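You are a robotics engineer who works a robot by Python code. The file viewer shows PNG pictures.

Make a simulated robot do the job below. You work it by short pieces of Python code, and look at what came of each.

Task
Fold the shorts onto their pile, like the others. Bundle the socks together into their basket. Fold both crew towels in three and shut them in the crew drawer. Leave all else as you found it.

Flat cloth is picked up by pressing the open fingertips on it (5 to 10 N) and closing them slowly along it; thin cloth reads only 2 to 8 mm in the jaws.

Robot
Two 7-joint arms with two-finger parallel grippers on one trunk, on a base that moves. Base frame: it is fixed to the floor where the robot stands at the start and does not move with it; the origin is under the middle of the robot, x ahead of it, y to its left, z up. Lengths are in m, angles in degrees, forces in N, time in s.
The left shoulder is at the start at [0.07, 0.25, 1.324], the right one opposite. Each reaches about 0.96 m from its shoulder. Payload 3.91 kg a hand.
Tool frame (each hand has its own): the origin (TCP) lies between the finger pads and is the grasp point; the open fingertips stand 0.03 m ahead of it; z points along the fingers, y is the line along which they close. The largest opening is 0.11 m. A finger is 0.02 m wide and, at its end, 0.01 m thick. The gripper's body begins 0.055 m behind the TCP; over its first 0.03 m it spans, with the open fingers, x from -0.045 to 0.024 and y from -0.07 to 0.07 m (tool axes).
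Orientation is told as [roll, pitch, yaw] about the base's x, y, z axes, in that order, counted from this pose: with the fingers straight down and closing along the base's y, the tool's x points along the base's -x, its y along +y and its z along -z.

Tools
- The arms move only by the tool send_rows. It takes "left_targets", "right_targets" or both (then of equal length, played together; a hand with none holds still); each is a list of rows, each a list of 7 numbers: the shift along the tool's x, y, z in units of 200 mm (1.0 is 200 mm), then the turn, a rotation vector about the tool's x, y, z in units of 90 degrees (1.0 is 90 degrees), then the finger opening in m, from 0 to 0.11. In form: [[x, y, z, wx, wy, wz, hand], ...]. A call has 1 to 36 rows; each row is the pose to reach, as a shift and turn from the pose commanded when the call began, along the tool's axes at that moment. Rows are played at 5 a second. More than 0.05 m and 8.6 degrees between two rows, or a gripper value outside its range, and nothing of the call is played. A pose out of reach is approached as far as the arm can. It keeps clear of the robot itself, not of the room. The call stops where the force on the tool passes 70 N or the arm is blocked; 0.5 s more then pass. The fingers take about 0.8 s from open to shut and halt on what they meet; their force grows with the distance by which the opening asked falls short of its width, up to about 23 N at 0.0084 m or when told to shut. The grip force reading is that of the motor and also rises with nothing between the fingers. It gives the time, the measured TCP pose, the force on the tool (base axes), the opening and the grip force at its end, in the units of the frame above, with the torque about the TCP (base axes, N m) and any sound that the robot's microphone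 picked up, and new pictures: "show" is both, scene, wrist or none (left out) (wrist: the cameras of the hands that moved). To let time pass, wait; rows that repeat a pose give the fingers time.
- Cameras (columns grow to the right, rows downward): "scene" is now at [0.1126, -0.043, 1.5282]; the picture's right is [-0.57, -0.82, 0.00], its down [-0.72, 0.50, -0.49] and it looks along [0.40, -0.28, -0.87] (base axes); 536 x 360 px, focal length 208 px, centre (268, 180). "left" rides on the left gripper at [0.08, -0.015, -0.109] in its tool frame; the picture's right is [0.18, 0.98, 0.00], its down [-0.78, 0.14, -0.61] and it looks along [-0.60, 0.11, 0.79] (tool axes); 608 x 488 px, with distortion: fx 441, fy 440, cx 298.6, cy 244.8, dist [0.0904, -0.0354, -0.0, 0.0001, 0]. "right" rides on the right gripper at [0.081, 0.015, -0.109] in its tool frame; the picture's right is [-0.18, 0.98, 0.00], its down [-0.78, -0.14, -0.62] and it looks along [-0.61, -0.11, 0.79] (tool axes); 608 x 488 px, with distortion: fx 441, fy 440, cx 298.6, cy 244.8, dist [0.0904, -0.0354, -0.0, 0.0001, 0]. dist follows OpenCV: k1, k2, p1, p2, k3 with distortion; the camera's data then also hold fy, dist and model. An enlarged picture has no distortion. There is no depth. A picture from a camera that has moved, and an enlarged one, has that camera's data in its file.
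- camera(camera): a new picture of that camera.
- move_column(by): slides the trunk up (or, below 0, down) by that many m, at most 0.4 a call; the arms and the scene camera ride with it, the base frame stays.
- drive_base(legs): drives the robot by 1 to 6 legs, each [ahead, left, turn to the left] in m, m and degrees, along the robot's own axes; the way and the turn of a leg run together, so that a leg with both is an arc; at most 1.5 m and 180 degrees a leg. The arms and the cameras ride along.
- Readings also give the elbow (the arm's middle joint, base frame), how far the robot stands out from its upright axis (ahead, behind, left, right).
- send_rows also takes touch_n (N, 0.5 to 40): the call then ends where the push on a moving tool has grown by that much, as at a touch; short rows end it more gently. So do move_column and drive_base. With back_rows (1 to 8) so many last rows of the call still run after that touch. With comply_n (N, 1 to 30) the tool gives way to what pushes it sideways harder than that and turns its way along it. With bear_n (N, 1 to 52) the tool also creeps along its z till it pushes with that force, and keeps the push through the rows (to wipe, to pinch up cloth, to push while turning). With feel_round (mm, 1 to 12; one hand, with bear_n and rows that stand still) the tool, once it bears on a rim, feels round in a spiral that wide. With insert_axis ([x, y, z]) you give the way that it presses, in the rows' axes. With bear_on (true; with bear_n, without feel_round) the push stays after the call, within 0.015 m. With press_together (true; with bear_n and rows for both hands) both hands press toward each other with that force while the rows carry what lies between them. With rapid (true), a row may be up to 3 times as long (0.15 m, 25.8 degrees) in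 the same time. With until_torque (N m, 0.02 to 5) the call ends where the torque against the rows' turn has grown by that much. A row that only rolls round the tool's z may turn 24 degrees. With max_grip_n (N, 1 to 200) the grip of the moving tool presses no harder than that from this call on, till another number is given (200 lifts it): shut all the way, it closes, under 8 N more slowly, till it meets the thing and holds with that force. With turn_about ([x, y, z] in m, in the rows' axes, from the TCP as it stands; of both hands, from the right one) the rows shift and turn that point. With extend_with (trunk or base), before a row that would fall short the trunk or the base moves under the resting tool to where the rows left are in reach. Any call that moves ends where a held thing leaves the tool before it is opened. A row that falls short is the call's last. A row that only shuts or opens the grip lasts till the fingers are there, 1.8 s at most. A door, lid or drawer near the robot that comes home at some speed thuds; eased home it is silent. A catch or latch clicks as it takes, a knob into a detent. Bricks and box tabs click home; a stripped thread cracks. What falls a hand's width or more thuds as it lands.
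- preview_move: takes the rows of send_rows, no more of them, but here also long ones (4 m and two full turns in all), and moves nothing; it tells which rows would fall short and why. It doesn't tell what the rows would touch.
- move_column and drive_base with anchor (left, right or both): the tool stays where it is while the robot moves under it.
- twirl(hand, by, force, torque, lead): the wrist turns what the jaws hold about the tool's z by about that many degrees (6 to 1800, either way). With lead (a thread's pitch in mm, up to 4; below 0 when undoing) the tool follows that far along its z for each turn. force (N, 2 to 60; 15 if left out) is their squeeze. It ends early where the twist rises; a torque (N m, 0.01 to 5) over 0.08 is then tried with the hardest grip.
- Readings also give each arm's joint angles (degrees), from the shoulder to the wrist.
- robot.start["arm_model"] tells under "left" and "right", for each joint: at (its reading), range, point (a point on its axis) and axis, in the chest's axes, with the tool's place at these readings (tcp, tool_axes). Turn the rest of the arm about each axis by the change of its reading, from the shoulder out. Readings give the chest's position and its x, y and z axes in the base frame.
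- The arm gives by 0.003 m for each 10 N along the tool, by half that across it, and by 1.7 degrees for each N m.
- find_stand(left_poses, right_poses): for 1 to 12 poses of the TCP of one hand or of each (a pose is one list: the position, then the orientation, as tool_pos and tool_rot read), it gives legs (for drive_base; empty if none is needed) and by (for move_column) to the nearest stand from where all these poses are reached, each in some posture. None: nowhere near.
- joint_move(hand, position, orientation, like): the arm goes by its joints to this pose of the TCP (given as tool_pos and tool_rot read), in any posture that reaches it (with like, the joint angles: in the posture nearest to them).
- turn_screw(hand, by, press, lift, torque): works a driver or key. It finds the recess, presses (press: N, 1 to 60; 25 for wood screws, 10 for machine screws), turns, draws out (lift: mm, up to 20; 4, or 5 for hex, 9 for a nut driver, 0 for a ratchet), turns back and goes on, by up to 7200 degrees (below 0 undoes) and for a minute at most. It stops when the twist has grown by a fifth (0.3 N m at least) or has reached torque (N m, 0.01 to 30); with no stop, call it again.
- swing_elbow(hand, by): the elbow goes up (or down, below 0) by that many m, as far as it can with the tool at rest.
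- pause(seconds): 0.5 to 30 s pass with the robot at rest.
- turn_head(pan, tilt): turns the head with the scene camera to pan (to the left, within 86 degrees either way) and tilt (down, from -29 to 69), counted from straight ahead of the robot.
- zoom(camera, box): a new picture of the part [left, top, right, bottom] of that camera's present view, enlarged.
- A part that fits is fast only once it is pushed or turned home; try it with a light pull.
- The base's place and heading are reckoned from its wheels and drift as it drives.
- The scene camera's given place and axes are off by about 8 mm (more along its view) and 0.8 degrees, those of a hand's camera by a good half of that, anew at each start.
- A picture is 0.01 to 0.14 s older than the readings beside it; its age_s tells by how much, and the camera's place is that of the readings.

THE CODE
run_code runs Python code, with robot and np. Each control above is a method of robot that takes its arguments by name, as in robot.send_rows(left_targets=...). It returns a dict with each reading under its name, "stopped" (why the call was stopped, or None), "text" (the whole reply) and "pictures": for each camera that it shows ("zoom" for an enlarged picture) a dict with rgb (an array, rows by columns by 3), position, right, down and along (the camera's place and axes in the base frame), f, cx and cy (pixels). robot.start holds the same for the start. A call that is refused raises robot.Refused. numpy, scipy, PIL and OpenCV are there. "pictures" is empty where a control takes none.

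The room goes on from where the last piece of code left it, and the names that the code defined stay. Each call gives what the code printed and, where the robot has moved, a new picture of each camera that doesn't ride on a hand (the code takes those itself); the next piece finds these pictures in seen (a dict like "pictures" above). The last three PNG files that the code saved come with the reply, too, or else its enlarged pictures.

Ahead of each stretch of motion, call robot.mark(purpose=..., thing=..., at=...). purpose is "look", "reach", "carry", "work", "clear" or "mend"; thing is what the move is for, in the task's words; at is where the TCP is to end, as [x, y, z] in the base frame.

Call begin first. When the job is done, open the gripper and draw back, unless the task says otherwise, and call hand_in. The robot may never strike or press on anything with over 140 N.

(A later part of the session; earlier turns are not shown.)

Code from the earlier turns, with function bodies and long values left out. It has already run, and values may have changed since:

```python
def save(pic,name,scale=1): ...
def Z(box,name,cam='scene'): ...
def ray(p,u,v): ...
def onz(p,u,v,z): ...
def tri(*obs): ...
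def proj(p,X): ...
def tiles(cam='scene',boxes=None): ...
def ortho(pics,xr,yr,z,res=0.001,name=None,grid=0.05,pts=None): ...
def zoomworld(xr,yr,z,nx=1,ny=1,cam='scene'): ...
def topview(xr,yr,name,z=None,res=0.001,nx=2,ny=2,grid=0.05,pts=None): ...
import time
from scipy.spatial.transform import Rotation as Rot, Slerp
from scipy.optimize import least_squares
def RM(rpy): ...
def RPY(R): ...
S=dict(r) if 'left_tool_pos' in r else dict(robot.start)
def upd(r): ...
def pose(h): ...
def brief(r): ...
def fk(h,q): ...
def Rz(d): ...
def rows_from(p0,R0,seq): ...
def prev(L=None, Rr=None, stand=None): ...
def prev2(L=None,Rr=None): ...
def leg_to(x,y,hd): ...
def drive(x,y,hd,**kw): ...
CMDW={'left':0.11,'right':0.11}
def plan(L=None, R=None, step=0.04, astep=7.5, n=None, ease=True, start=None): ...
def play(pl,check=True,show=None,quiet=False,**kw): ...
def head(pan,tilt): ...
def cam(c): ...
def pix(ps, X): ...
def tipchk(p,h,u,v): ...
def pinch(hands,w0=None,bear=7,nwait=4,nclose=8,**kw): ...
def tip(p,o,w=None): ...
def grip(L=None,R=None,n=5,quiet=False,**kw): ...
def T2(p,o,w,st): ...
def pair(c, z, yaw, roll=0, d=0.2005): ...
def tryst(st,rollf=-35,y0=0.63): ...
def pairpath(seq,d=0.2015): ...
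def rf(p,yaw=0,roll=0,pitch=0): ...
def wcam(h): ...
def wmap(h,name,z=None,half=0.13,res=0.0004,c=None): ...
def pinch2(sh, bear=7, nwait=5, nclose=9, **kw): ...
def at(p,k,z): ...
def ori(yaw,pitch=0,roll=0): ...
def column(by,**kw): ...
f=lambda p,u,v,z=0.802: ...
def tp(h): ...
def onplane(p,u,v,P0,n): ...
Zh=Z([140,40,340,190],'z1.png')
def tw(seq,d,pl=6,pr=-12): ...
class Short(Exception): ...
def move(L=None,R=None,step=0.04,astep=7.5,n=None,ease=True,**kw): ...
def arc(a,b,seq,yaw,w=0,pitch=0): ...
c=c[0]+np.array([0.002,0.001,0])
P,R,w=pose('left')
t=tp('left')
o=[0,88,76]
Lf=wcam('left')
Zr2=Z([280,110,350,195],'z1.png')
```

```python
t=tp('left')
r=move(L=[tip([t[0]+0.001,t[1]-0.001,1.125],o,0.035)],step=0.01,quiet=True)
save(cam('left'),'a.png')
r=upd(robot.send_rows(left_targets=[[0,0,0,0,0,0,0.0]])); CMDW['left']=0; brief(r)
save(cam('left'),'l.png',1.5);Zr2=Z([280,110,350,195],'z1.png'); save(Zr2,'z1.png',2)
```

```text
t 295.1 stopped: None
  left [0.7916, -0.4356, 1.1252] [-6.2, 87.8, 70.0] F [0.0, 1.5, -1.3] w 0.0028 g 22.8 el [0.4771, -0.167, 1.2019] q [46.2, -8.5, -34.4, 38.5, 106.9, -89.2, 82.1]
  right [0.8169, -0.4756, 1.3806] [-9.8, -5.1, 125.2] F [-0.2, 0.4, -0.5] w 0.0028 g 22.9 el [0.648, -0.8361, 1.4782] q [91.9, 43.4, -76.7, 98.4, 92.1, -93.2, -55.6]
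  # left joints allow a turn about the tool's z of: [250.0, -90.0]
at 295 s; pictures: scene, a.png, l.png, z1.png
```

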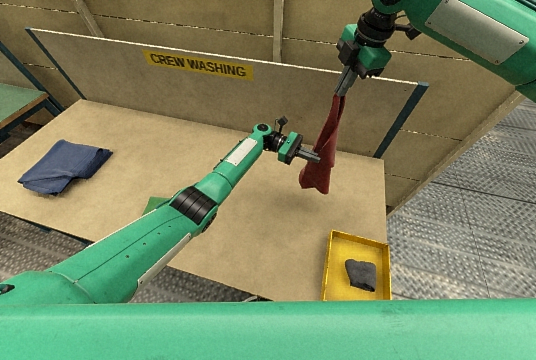

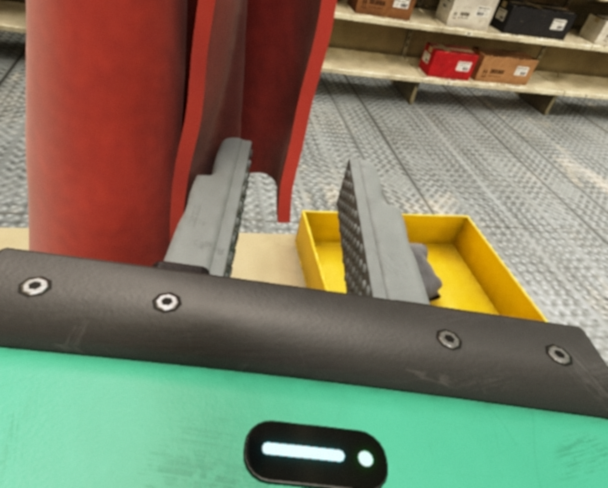

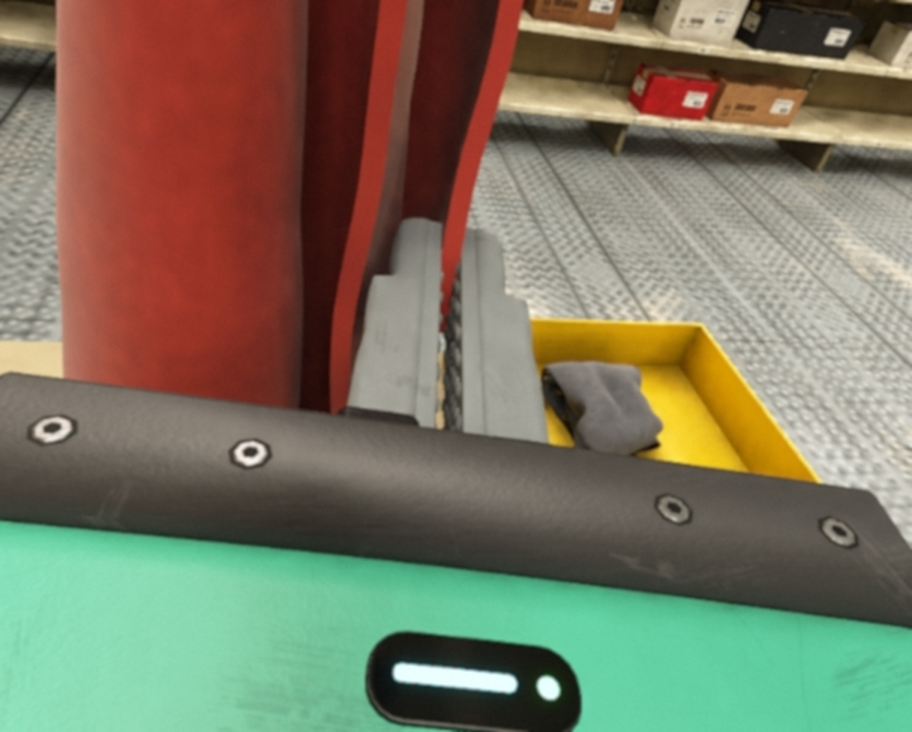

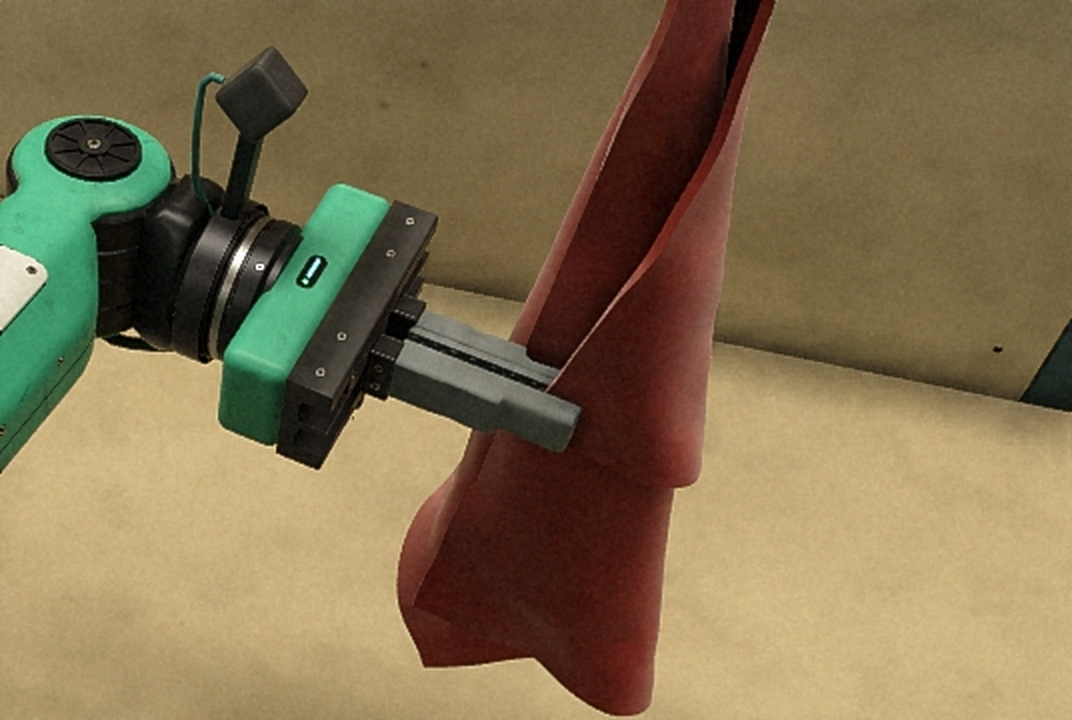

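```python
robot.mark(purpose='work',thing='crew towel (red)',at=[0.75,-0.16,1.34])
r=move(L=[tip([0.76,-0.37,1.14],[0,70,95],0),tip([0.75,-0.25,1.205],[0,42,102],0),tip([0.752,-0.167,1.31],[-12,10,103.6],0)],
       R=[tip([0.815,-0.45,1.34],[-4,0,60],0),tip([0.81,-0.42,1.32],[3,10,-5],0),tip([0.808,-0.395,1.31],[12,25,-76.4],0)],step=0.022,astep=7)
time.sleep(1)
save(cam('right'),'r.png');Zh=Z([170,50,370,200],'z1.png'); save(Zh,'z1.png',2)
```

```text
PREVIEW right hand would fall short: row 28, 29, 30, 31, 32 (row 28: joint 7 at its end (1 is at the shoulder); short by 0.0 m and 56.0 degrees; another posture of the arm reaches the last pose; with extend_with the robot looks for a place from which the rows are in reach)
Traceback (most recent call last):
  File "code82", line 2, in <module>
    r=move(L=[tip([0.76,-0.37,1.14],[0,70,95],0),tip([0.75,-0.25,1.205],[0,42,102],0),tip([0.752,-0.167,1.31],[-12,10,103.6],0)],
  File "code62", line 4, in move
    if r is None: raise Short()
                  ^^^^^^^^^^^^^
Short
at 295 s; pictures: scene
```

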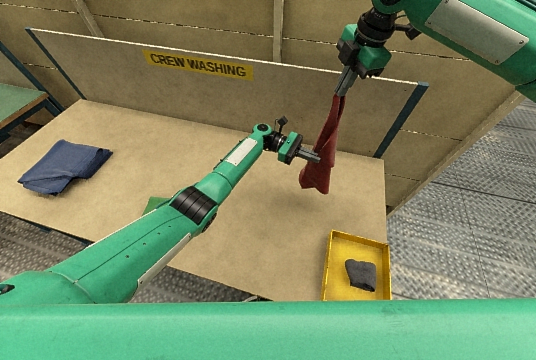

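```python
def chestT(st=None):
    if st is None: return np.array(S['chest position']),np.array(S['chest axes']).T
    return np.array([st[0],st[1],st[3]])+Rz(st[2])@np.array([0.005,0,0]),Rz(st[2])
def ik(h,P,R,q3,q0,st=None):
    c,A=chestT(st); p=A.T@(np.array(P)-c); Rr=A.T@R
    def f(x):
        q=np.r_[x[:2],q3,x[2:]]; a,b,_=fk(h,q); return np.r_[(a-p)*5,Rot.from_matrix(b.T@Rr).as_rotvec()]
    s=least_squares(f,np.delete(np.array(q0,float),2)); q=np.r_[s.x[:2],q3,s.x[2:]]
    return q.round(0),round(float(np.abs(s.fun).max()),3),(A@fk(h,q)[2][3]+c).round(2)
for o in([12,25,-76.4],[12,10,-76.4],[0,10,-76.4],[12,45,-76.4]):
    a=tip([0.808,-0.395,1.31],o)
    for q3 in(-80,-60,-45,-30): print(o,ik('right',a[0],a[1],q3,[70,40,-50,95,75,-100,140]))
for o in([12,25,-76.4],[12,10,-76.4],[0,10,-76.4],[0,0,-60],[5,15,-50]):
    print(o,prev2(None,[T2([0.815,-0.45,1.34],[-4,0,60],0,None),T2([0.81,-0.42,1.32],[o[0]/3,o[1]/3,-5],0,None),T2([0.808,-0.395,1.31],o,0,None)])[:120])
```

```text
[12, 25, -76.4] (array([ 87.,  44., -80., 102.,  92., -71., 150.]), 0.0, array([ 0.65, -0.84,  1.45]))
[12, 25, -76.4] (array([ 73.,  40., -60., 102.,  83., -83., 150.]), 0.0, array([ 0.65, -0.82,  1.38]))
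[12, 25, -76.4] (array([ 63.,  33., -45., 102.,  75., -94., 148.]), 0.0, array([ 0.64, -0.78,  1.32]))
[12, 25, -76.4] (array([  54.,   24.,  -30.,  102.,   64., -106.,  143.]), 0.0, array([ 0.63, -0.73,  1.26]))
[12, 10, -76.4] (array([ 89.,  37., -80., 100.,  85., -85., 154.]), 0.0, array([ 0.67, -0.79,  1.46]))
[12, 10, -76.4] (array([ 75.,  32., -60., 100.,  74., -99., 151.]), 0.0, array([ 0.67, -0.77,  1.38]))
[12, 10, -76.4] (array([  65.,   26.,  -45.,  100.,   64., -110.,  147.]), 0.0, array([ 0.66, -0.73,  1.32]))
[12, 10, -76.4] (array([  56.,   15.,  -30.,  100.,   49., -121.,  139.]), 0.0, array([ 0.64, -0.67,  1.26]))
[0, 10, -76.4] (array([ 90.,  33., -80.,  90.,  95., -91., 148.]), 0.0, array([ 0.68, -0.77,  1.46]))
[0, 10, -76.4] (array([  76.,   29.,  -60.,   90.,   83., -104.,  147.]), 0.0, array([ 0.68, -0.75,  1.39]))
[0, 10, -76.4] (array([  67.,   23.,  -45.,   90.,   72., -115.,  145.]), 0.0, array([ 0.67, -0.71,  1.33]))
[0, 10, -76.4] (array([  60.,   14.,  -30.,   90.,   57., -127.,  138.]), 0.0, array([ 0.65, -0.65,  1.28]))
[12, 45, -76.4] (array([ 83.,  51., -80., 102., 106., -53., 140.]), 0.0, array([ 0.62, -0.88,  1.43]))
[12, 45, -76.4] (array([ 68.,  47., -60., 102.,  97., -63., 143.]), 0.0, array([ 0.62, -0.86,  1.37]))
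[12, 45, -76.4] (array([ 58.,  42., -45., 102.,  89., -73., 143.]), 0.0, array([ 0.62, -0.84,  1.31]))
[12, 45, -76.4] (array([ 50.,  33., -30., 102.,  81., -85., 142.]), 0.0, array([ 0.61, -0.79,  1.25]))
[12, 25, -76.4] right hand would fall short: row 3 (row 3: joint 7 at its end (1 is at the shoulder); short by 0.002 m and 31.0 degrees;
[12, 10, -76.4] right hand would fall short: row 3 (row 3: joint 7 at its end (1 is at the shoulder); short by 0.003 m and 31.0 degrees;
[0, 10, -76.4] right hand would fall short: row 3 (row 3: joint 7 at its end (1 is at the shoulder); short by 0.003 m and 39.0 degrees;
[0, 0, -60] right hand would fall short: row 3 (row 3: joint 7 at its end (1 is at the shoulder); short by 0.005 m and 55.0 degrees;
[5, 15, -50] every row is in reach
at 299 s; pictures: scene
```

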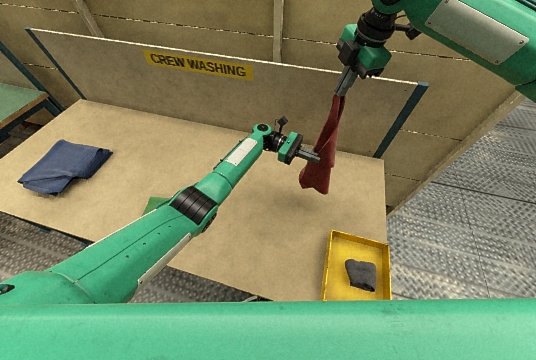

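```python
def rows_from(p0,R0,seq):
    out=[];last=np.zeros(3)
    for p,R,w in seq:
        d=R0.T@(np.asarray(p)-p0)/0.2; rv=Rot.from_matrix(R0.T@R).as_rotvec(); n=np.linalg.norm(rv)
        if n>1e-6:
            alt=rv*(1-2*np.pi/n)
            if np.linalg.norm(alt-last)<np.linalg.norm(rv-last): rv=alt
        last=rv
        out.append([float(x) for x in(*d,*(rv/(np.pi/2)),min(0.11,max(0,w)))])
    return out
robot.mark(purpose='work',thing='crew towel (red)',at=[0.75,-0.16,1.34])
r=move(L=[tip([0.76,-0.37,1.14],[0,70,95],0),tip([0.75,-0.25,1.205],[0,42,102],0),tip([0.752,-0.167,1.31],[-12,10,103.6],0)],
       R=[tip([0.815,-0.45,1.34],[-4,0,60],0),tip([0.81,-0.42,1.32],[3,10,-5],0),tip([0.808,-0.395,1.31],[12,25,-76.4],0)],step=0.022,astep=7)
time.sleep(1)
save(cam('right'),'r.png');Zh=Z([170,50,370,200],'z1.png'); save(Zh,'z1.png',2)
```

```text
t 306.0 stopped: None
  left [0.745, -0.1622, 1.3382] [-12.0, 10.3, 103.5] F [-0.3, 0.7, -0.1] w 0.0028 g 23.0 el [0.459, 0.0848, 1.3439] q [68.6, 28.7, -51.1, 100.5, 68.4, -105.0, 149.7]
  right [0.8046, -0.4072, 1.3362] [12.0, 25.2, -76.3] F [-0.4, 0.7, -0.4] w 0.0028 g 22.9 el [0.6478, -0.836, 1.4449] q [85.8, 43.3, -77.8, 102.3, 91.2, -72.0, 150.9]
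  # left joints allow a turn about the tool's z of: [320.0, -20.0]
  # right joints allow a turn about the tool's z of: [20.0, -320.0]
at 307 s; pictures: scene, r.png, z1.png
```

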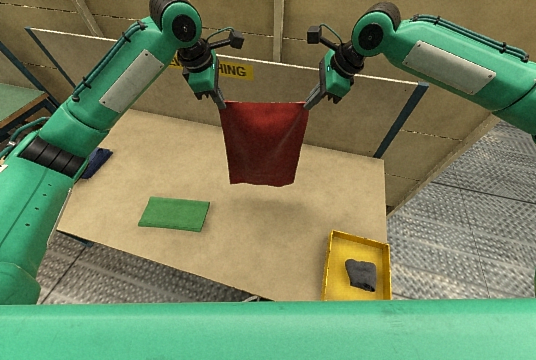

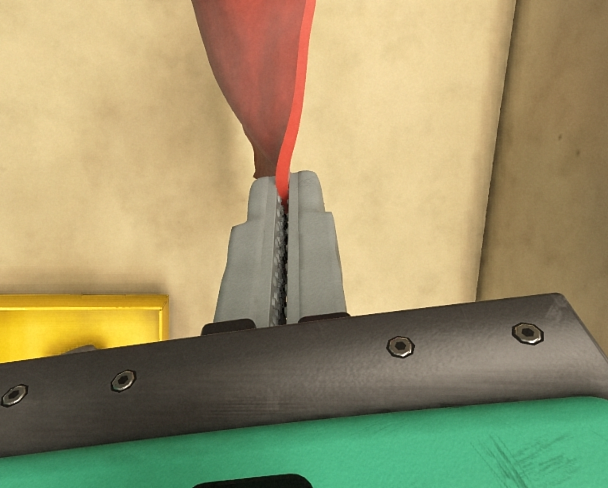

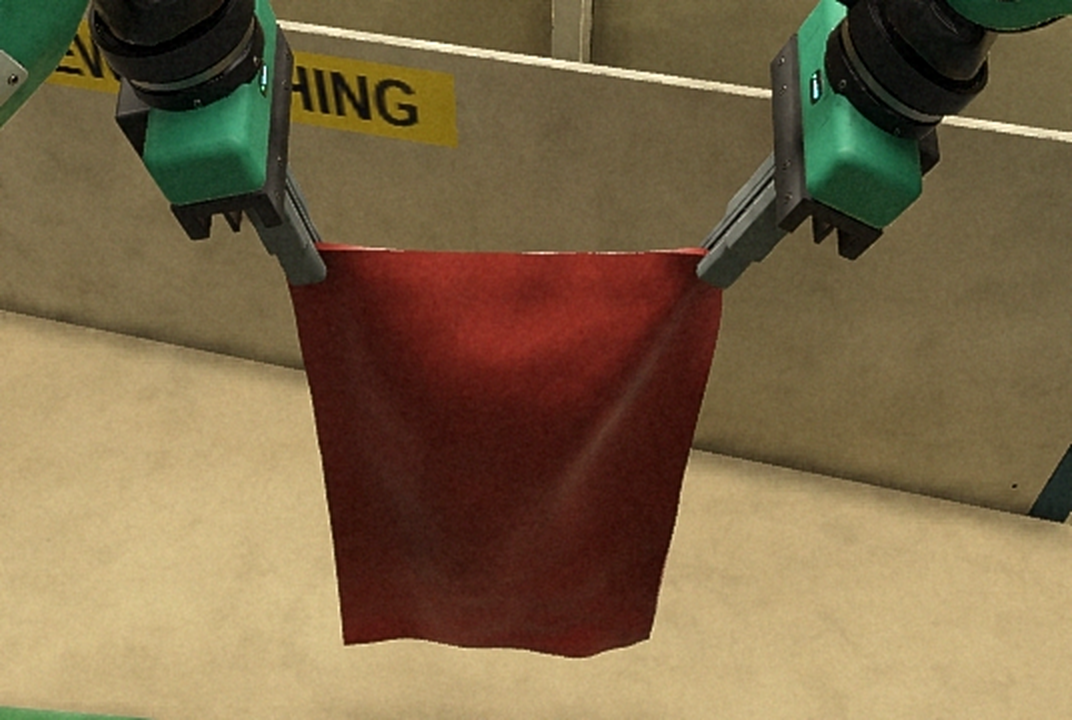

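```python
a,b=tp('left'),tp('right'); e=(b-a)/np.linalg.norm(b-a)
r=move(R=[tip(b+e*0.03,[12,30,-76.4],0)],step=0.008,ease=False,touch_n=1.3)
D=np.linalg.norm(tp('left')-tp('right')); print(D)
Zh=Z([170,50,370,200],'z1.png'); save(Zh,'z1.png',2)
def tw2(seq,d,pl=8,pr=30):
    L=[];Rr=[]
    for x,y,z,ro,w in seq:
        L.append(tip([x,y+d/2,z],[ro,pl,90],w)); Rr.append(tip([x,y-d/2,z],[-ro,pr,-90],w))
    return L,Rr
for st in[(0.135,-0.30,0,0),(0.11,-0.30,0,0),(0.11,-0.30,0,-0.1)]:
    yc=-0.305
    L,Rr=tw2([(0.80,yc,1.30,-14,0),(0.86,yc,1.26,-16,0),(0.80,yc,1.19,-18,0),(0.63,yc,1.04,-20,0),(0.49,yc,0.915,-20,0),(0.55,yc,0.915,0,0),(0.65,yc,0.83,28,0)],D)
    print(st,prev2([(*x,st) for x in L],[(*x,st) for x in Rr])[:400])
```

```text
t 309.6 stopped: stopped in row 5 (right hand): the force on the tool changed by as much as was asked; the commanded pose now lies on the row's line, as far along as the tool got
  left [0.7452, -0.1622, 1.3381] [-12.0, 10.4, 103.5] F [0.6, -0.7, -0.3] w 0.0028 g 22.6 el [0.459, 0.0848, 1.3439] q [68.5, 28.7, -51.1, 100.5, 68.4, -104.9, 149.7]
  right [0.8097, -0.4269, 1.335] [12.2, 28.3, -76.5] F [-1.0, 2.0, -0.3] w 0.0028 g 22.6 el [0.6361, -0.8569, 1.441] q [84.5, 46.8, -77.1, 102.8, 93.5, -69.2, 148.1]
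  # right joints allow a turn about the tool's z of: [20.0, -320.0]
  # stopped in row 5 (right hand): the force on the tool changed by as much as was asked; the commanded pose now lies on the row's line, as far along as the tool got
0.2532469618725384
(0.135, -0.3, 0, 0) every row is in reach
(0.11, -0.3, 0, 0) every row is in reach
(0.11, -0.3, 0, -0.1) every row is in reach
at 310 s; pictures: scene, z1.png
```

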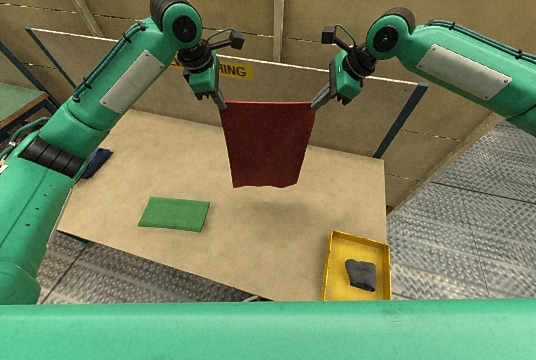

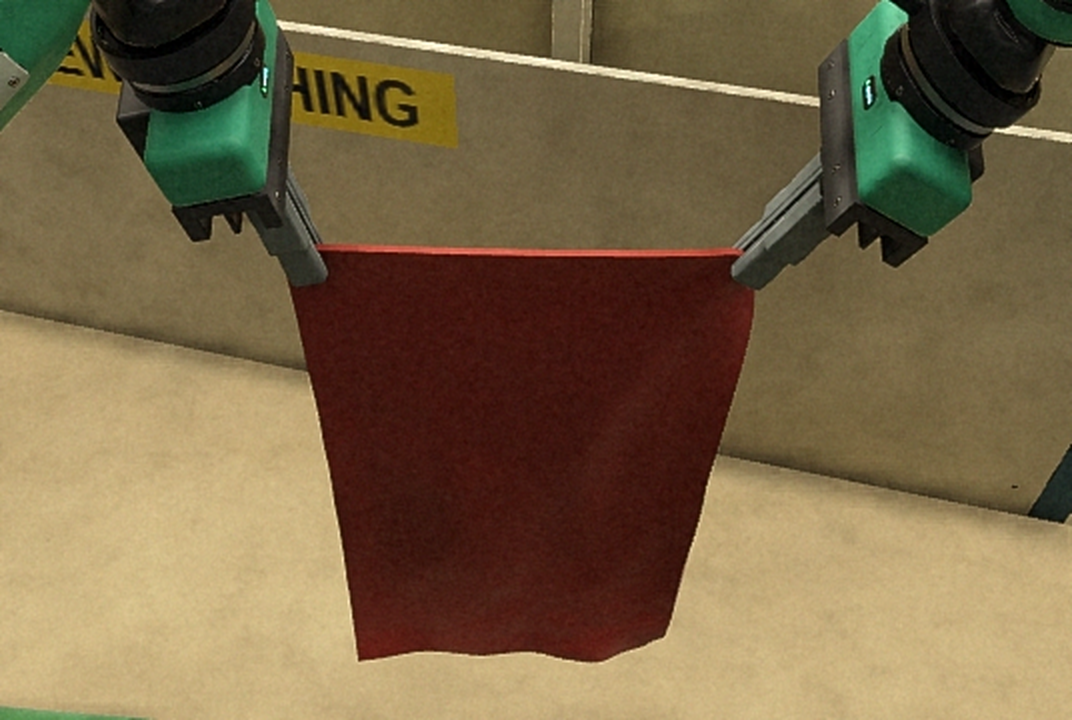

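```python
robot.mark(purpose='carry',thing='crew towel (red)',at=[0.77,-0.16,1.34])
r=drive(0.125,-0.28,0); print(tp('left'),tp('right'))
M9=topview((0.33,1.0),(-0.85,0.35),'m1.png',res=0.001,nx=1,ny=3)
```

```text
base [0.1342, -0.2798, 0.5] [0.67, 0.29, 0.51, 0.61]
[ 0.76213453 -0.15664018  1.30904841] [ 0.76508975 -0.41012492  1.30959486]
at 312 s; pictures: scene, m1.png
```

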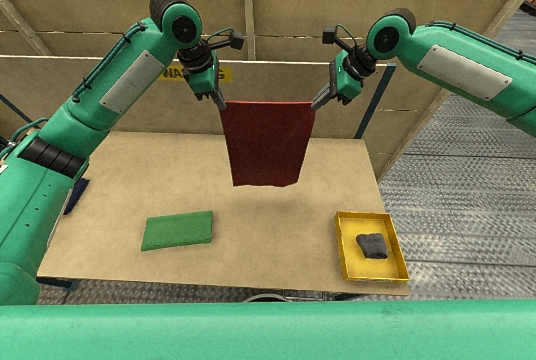

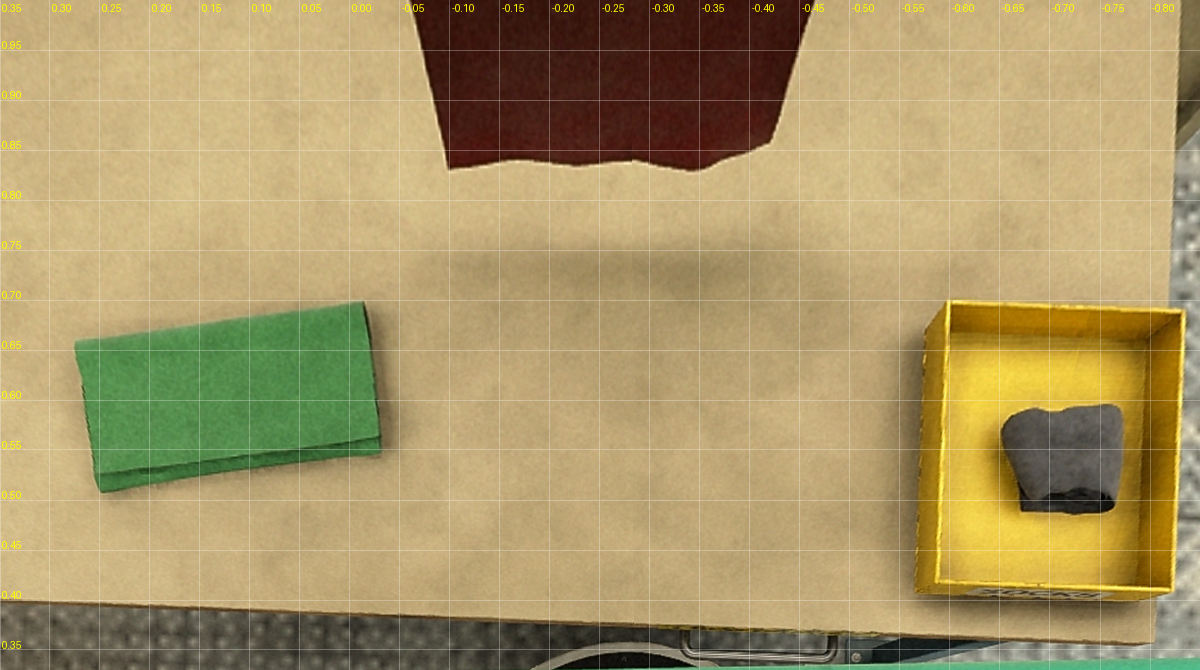

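```python
robot.mark(purpose='work',thing='crew towel (red)',at=[0.48,-0.15,0.94])
yc=-0.275
L,Rr=tw2([(0.83,yc,1.295,-14,0),(0.86,yc,1.255,-16,0),(0.80,yc,1.185,-18,0),(0.63,yc,1.035,-20,0),(0.485,yc,0.915,-20,0)],0.2515,pl=8,pr=25)
r=move(L=L,R=Rr,step=0.022)
M9=topview((0.35,1.0),(-0.62,0.08),'m1.png',res=0.0007,nx=1,ny=2)
```

```text
t 318.9 stopped: None
  left [0.4742, -0.1456, 0.9432] [-19.8, 8.0, 90.1] F [0.2, 0.2, -0.1] w 0.0028 g 22.4 el [0.2138, 0.195, 1.1322] q [1.2, 36.2, -54.2, 121.4, 7.5, -74.7, 152.8]
  right [0.4751, -0.413, 0.94] [20.1, 24.9, -90.0] F [-0.3, 1.6, 0.1] w 0.0028 g 22.9 el [0.1991, -0.7881, 1.1591] q [-3.5, 42.8, -49.2, 120.6, 18.6, -52.8, 152.8]
  # left joints allow a turn about the tool's z of: [360.0, -70.0]
  # right joints allow a turn about the tool's z of: [80.0, -360.0]
at 319 s; pictures: scene, m1.png
```

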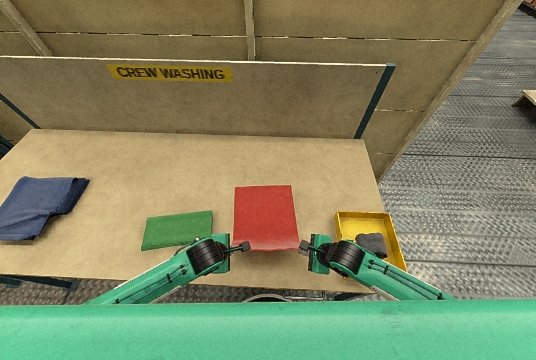

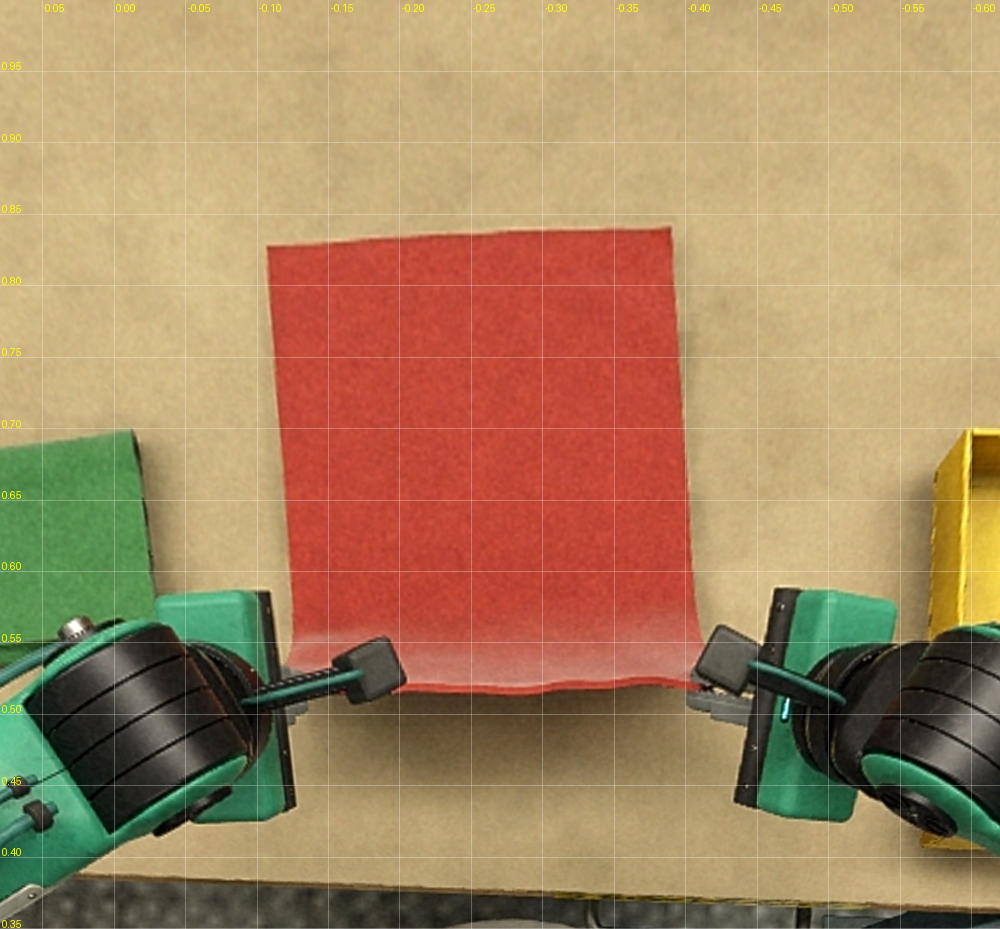

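```python
robot.mark(purpose='work',thing='crew towel (red)',at=[0.67,-0.14,0.85])
r=move(L=[tip([0.555,-0.149,0.922],[-2,8,91],0),tip([0.618,-0.146,0.883],[16,7,92],0),tip([0.653,-0.145,0.83],[28,6,93],0)],
       R=[tip([0.562,-0.40,0.922],[2,24,-89],0),tip([0.628,-0.3975,0.883],[-16,22,-88],0),tip([0.664,-0.3965,0.83],[-28,20,-87],0)],step=0.02,astep=5.5)
r=column(-0.18,anchor='both'); brief(r)
save(cam('left'),'l.png');save(cam('right'),'r.png');M9=topview((0.35,1.0),(-0.62,0.08),'m1.png',res=0.0007,nx=1,ny=2)
```

```text
t 322.4 stopped: None
  left [0.667, -0.1417, 0.8565] [27.9, 6.0, 92.9] F [-0.3, 0.2, -0.2] w 0.0028 g 22.9 el [0.4371, 0.0352, 1.1488] q [35.5, 11.0, -48.8, 51.5, 52.9, -94.6, 117.5]
  right [0.6785, -0.4048, 0.8549] [-27.8, 20.1, -87.1] F [0.0, -0.6, 0.0] w 0.0028 g 22.6 el [0.4609, -0.6039, 1.168] q [39.6, 13.7, -56.9, 46.4, 71.2, -87.5, 103.8]
  # left joints allow a turn about the tool's z of: [290.0, -60.0]
  # right joints allow a turn about the tool's z of: [70.0, -270.0]
column [0.1348, -0.2788, 1.2847] None
t 325.5 stopped: None
  left [0.6681, -0.1418, 0.858] [27.8, 6.0, 93.0] F [-0.2, 0.0, -0.5] w 0.0028 g 22.8 el [0.4449, 0.0859, 0.992] q [38.2, 18.2, -43.4, 79.6, 61.1, -115.1, 134.1]
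  right [0.6787, -0.4053, 0.8559] [-27.9, 20.1, -87.0] F [0.1, -0.3, 0.0] w 0.0028 g 23.1 el [0.467, -0.6769, 1.0242] q [43.5, 24.4, -53.2, 76.7, 79.0, -102.5, 124.2]
at 326 s; pictures: scene, l.png, r.png, m1.png
```

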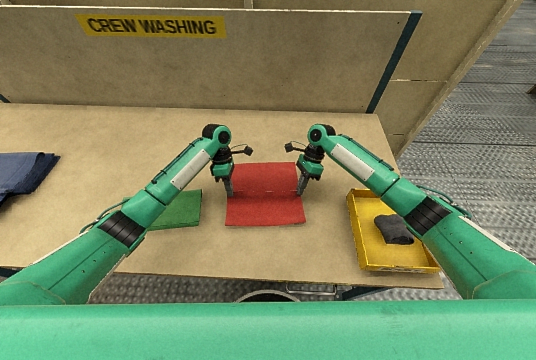

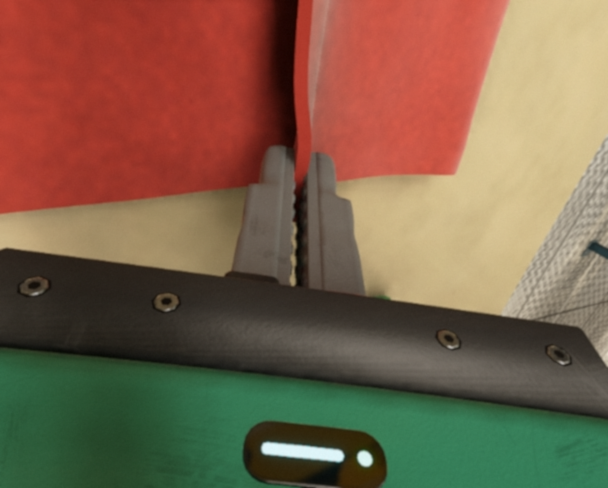

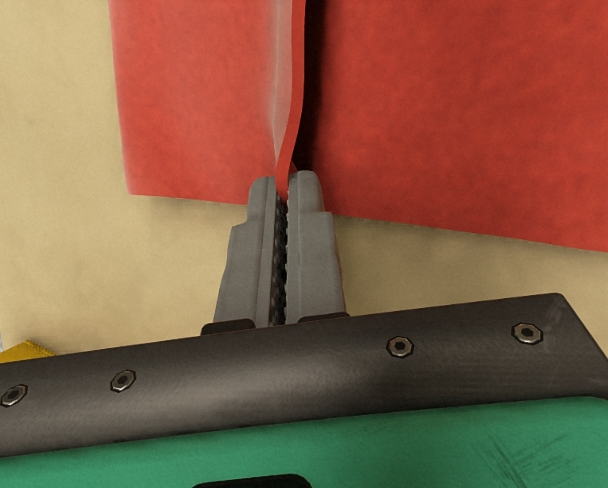

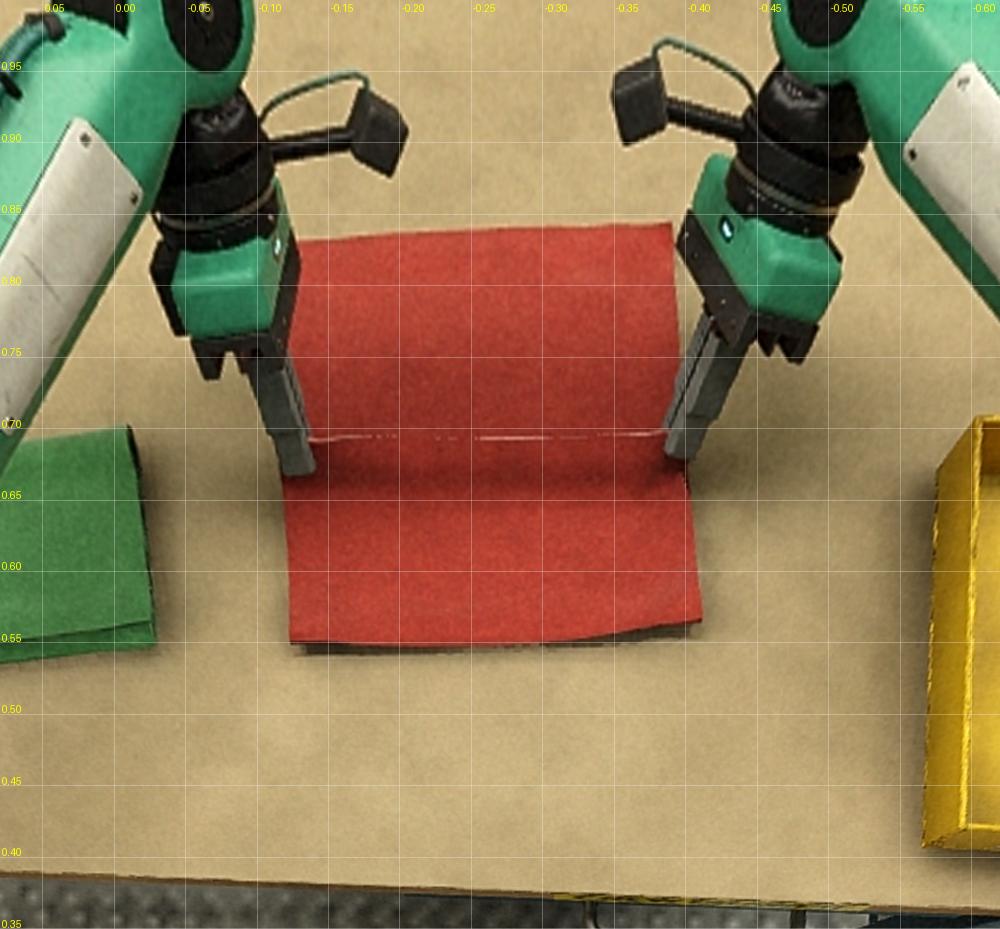

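```python
r=move(L=[tip([0.655,-0.145,0.815],[28,6,93],0)],R=[tip([0.666,-0.3965,0.816],[-30,20,-87],0)],step=0.012,astep=4,quiet=True)
robot.mark(purpose='reach',thing='crew towel (red)',at=[0.813,-0.136,0.875])
r=move(L=[tip([0.659,-0.145,0.819],[28,6,93],0.026),tip([0.688,-0.141,0.842],[22,5,93],0.032),tip([0.75,-0.138,0.86],[10,2,93],0.032),tip([0.813,-0.136,0.845],[2,0,93],0.032)],
       R=[tip([0.67,-0.3965,0.82],[-30,20,-87],0.026),tip([0.698,-0.399,0.842],[-24,17,-87],0.032),tip([0.76,-0.393,0.86],[-10,8,-87],0.032),tip([0.825,-0.387,0.845],[-2,0,-87],0.032)],step=0.018,astep=6)
a=wmap('left','l.png',half=0.1,res=0.0003);b=wmap('right','r.png',half=0.1,res=0.0003);M9=topview((0.35,1.0),(-0.62,0.08),'m1.png',res=0.0007,nx=1,ny=2)
```

```text
t 329.6 stopped: None
  left [0.8141, -0.1356, 0.8739] [2.0, -0.2, 93.0] F [0.1, 0.3, -0.1] w 0.0318 g 0.1 el [0.5211, 0.0882, 1.0781] q [56.1, 18.9, -62.3, 67.1, 56.0, -91.5, 132.7]
  right [0.8267, -0.3865, 0.8742] [-2.3, 0.4, -86.6] F [-0.2, 0.3, 0.2] w 0.0308 g 0.1 el [0.534, -0.6119, 1.077] q [56.6, 15.0, -60.9, 62.8, 54.5, -91.8, 126.3]
  # left joints allow a turn about the tool's z of: [310.0, -70.0]
  # right joints allow a turn about the tool's z of: [50.0, -300.0]
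at 330 s; pictures: scene, l.png, r.png, m1.png
```

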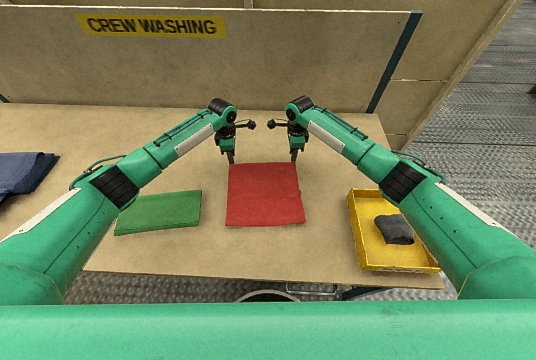

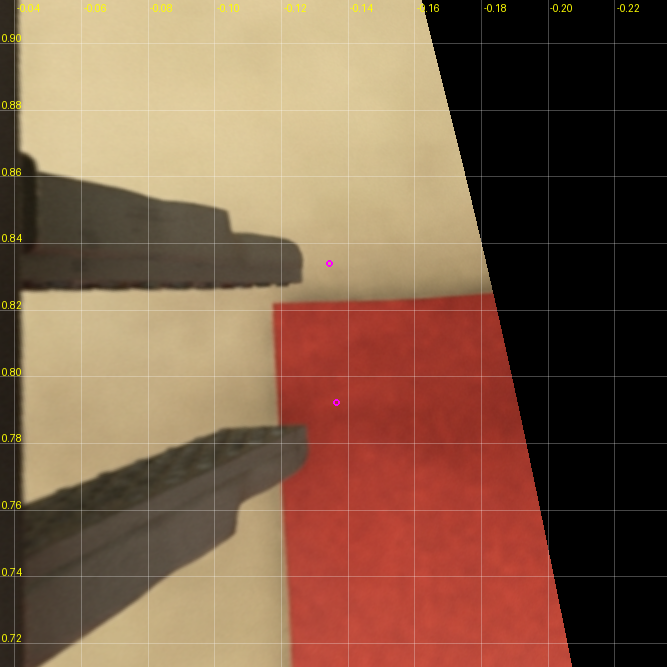

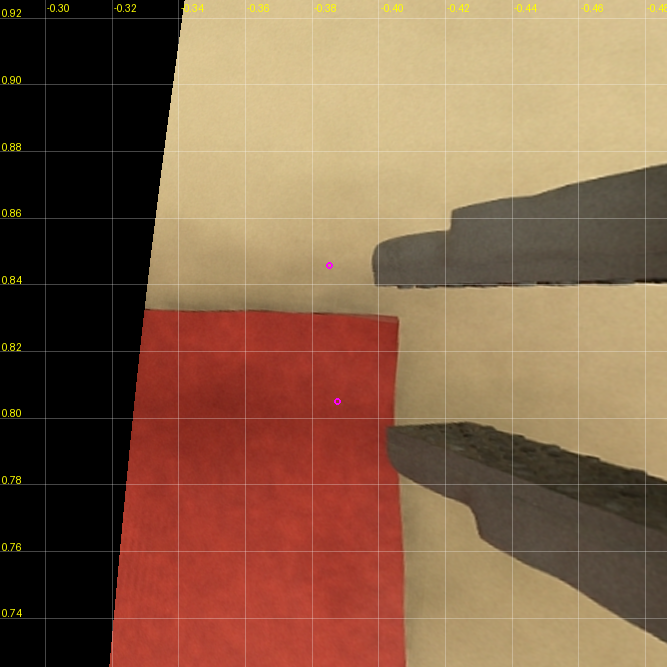

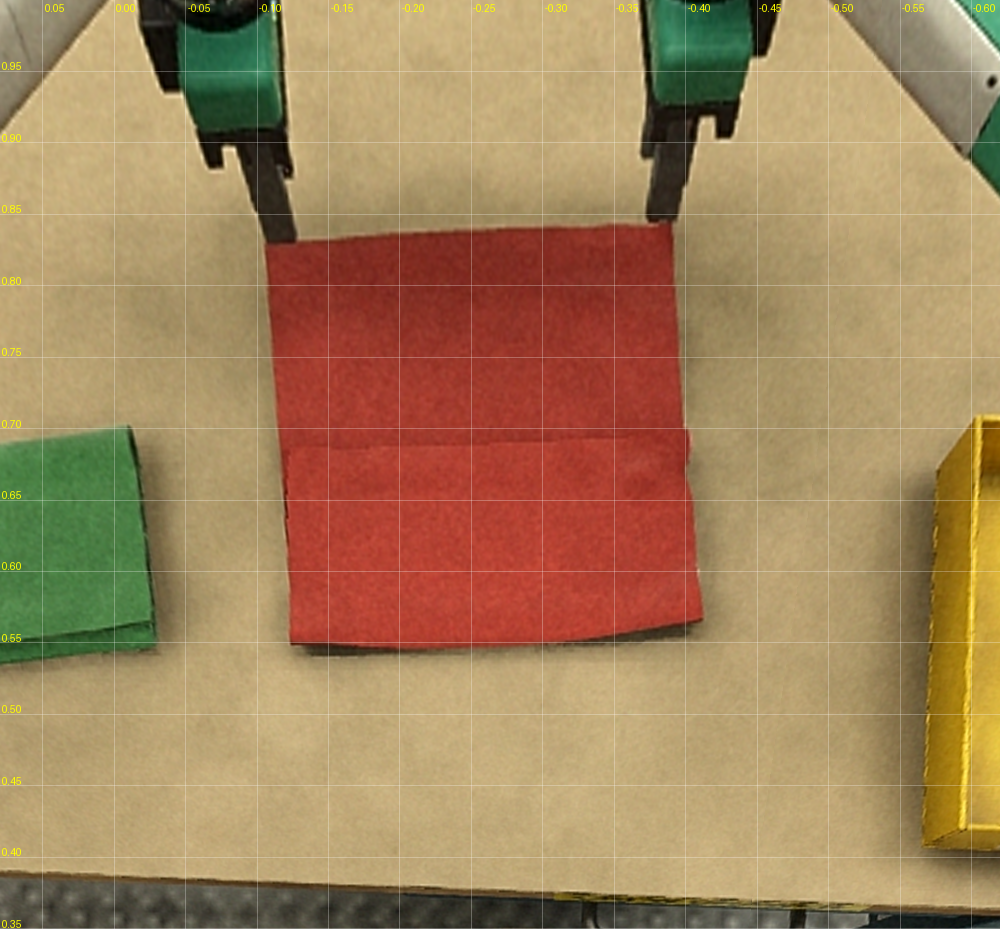

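```python
robot.mark(purpose='reach',thing='crew towel (red)',at=[0.812,-0.135,0.832])
r=move(L=[tip([0.812,-0.1345,0.807],[2,0,93],0.032)],R=[tip([0.8205,-0.388,0.806],[-2,0,-87],0.032)],step=0.014,quiet=True)
r=pinch2({'left':1,'right':-1},bear=6,nwait=4,nclose=7)
save(cam('left'),'l.png');save(cam('right'),'r.png');M9=topview((0.45,0.95),(-0.55,0.0),'m1.png',res=0.0006,nx=1,ny=2)
```

```text
t 338.6 stopped: None
  left [0.7999, -0.136, 0.8311] [2.2, 0.4, 92.9] F [0.1, 0.0, 6.0] w 0.0066 g 3.7 el [0.5089, 0.088, 1.061] q [53.2, 19.0, -63.9, 65.9, 55.4, -87.3, 132.3]
  right [0.8083, -0.3872, 0.8317] [-2.1, -0.2, -87.2] F [-0.4, 0.6, 6.0] w 0.0038 g 6.7 el [0.522, -0.6151, 1.0589] q [53.5, 15.5, -63.0, 63.0, 53.2, -88.1, 127.9]
  # left joints allow a turn about the tool's z of: [310.0, -70.0]
  # right joints allow a turn about the tool's z of: [70.0, -300.0]
at 339 s; pictures: scene, l.png, r.png, m1.png
```

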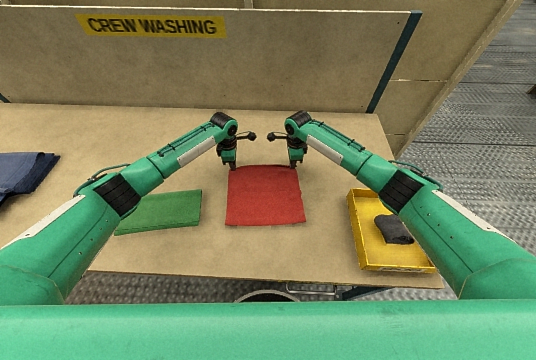

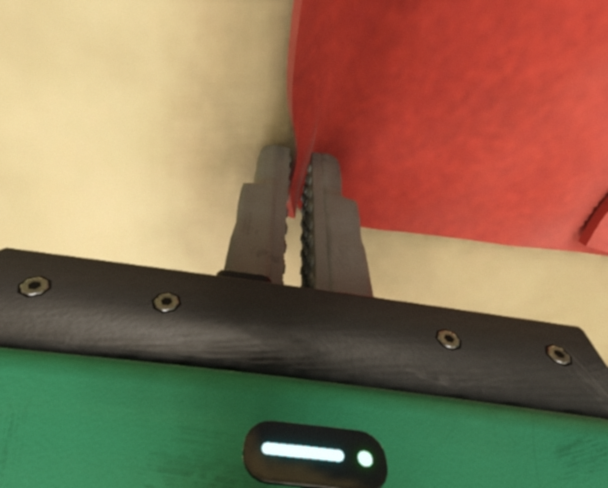

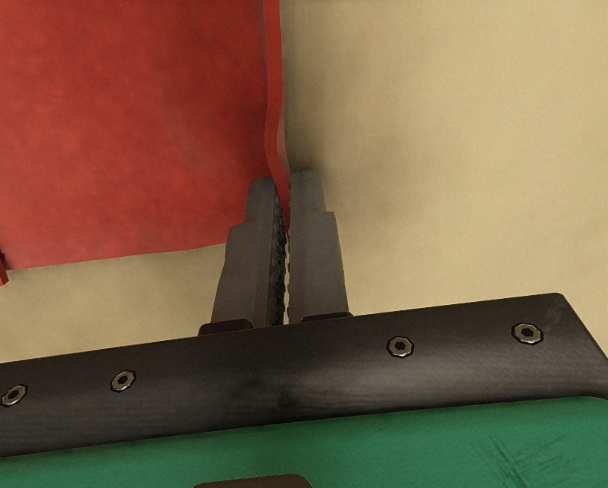

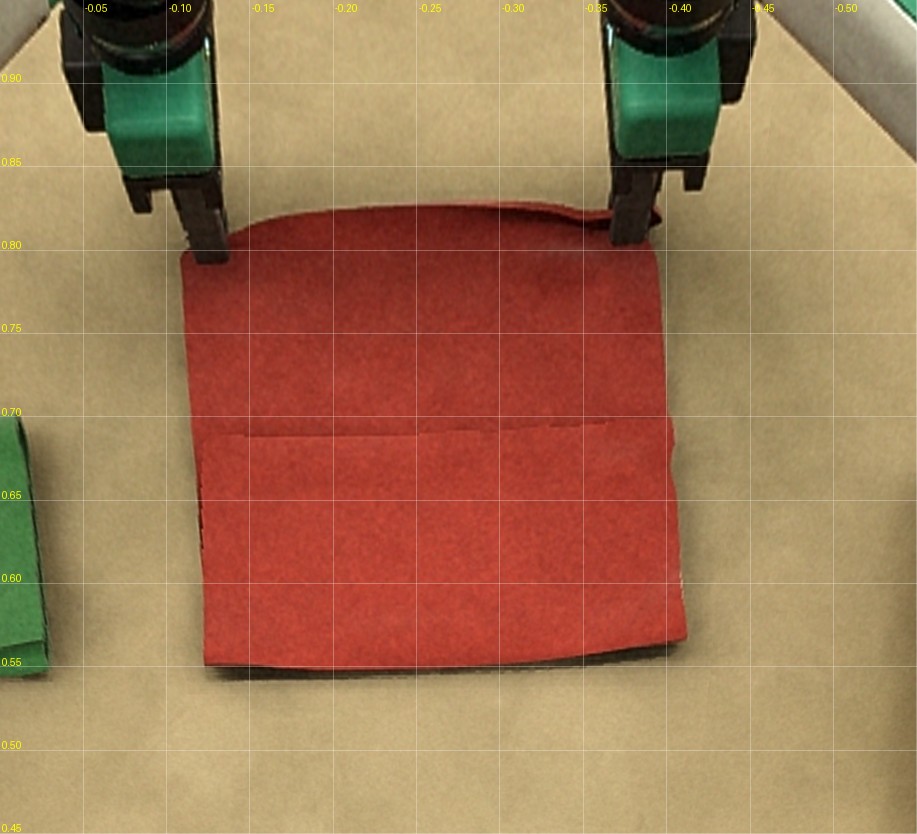

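```python
robot.mark(purpose='work',thing='crew towel (red)',at=[0.556,-0.15,0.845])
seq=[(0.09,0.843,8),(0.30,0.884,4),(0.55,0.893,-10),(0.80,0.868,-26),(0.975,0.828,-38)]
seqR=[(k,z,-ro) for k,z,ro in seq]
r=move(L=arc([0.799,-0.136],[0.577,-0.150],seq,93),R=arc([0.807,-0.387],[0.581,-0.401],seqR,-87),step=0.018,astep=5)
save(cam('left'),'l.png');save(cam('right'),'r.png');M9=topview((0.45,0.95),(-0.55,0.0),'m1.png',res=0.0006,nx=1,ny=2)
```

```text
t 342.9 stopped: None
  left [0.564, -0.1508, 0.8492] [-38.0, -0.3, 92.8] F [0.6, 0.2, -0.1] w 0.0032 g 23.2 el [0.293, 0.177, 0.954] q [14.7, 33.2, -60.7, 123.9, -6.4, -85.9, 157.9]
  right [0.568, -0.4031, 0.8484] [38.2, 0.0, -86.8] F [0.0, 2.5, 0.4] w 0.0035 g 5.0 el [0.2962, -0.745, 0.9611] q [14.1, 35.5, -59.6, 124.4, -4.2, -81.1, 154.0]
  # left joints allow a turn about the tool's z of: [360.0, -70.0]
  # right joints allow a turn about the tool's z of: [70.0, -360.0]
at 343 s; pictures: scene, l.png, r.png, m1.png
```

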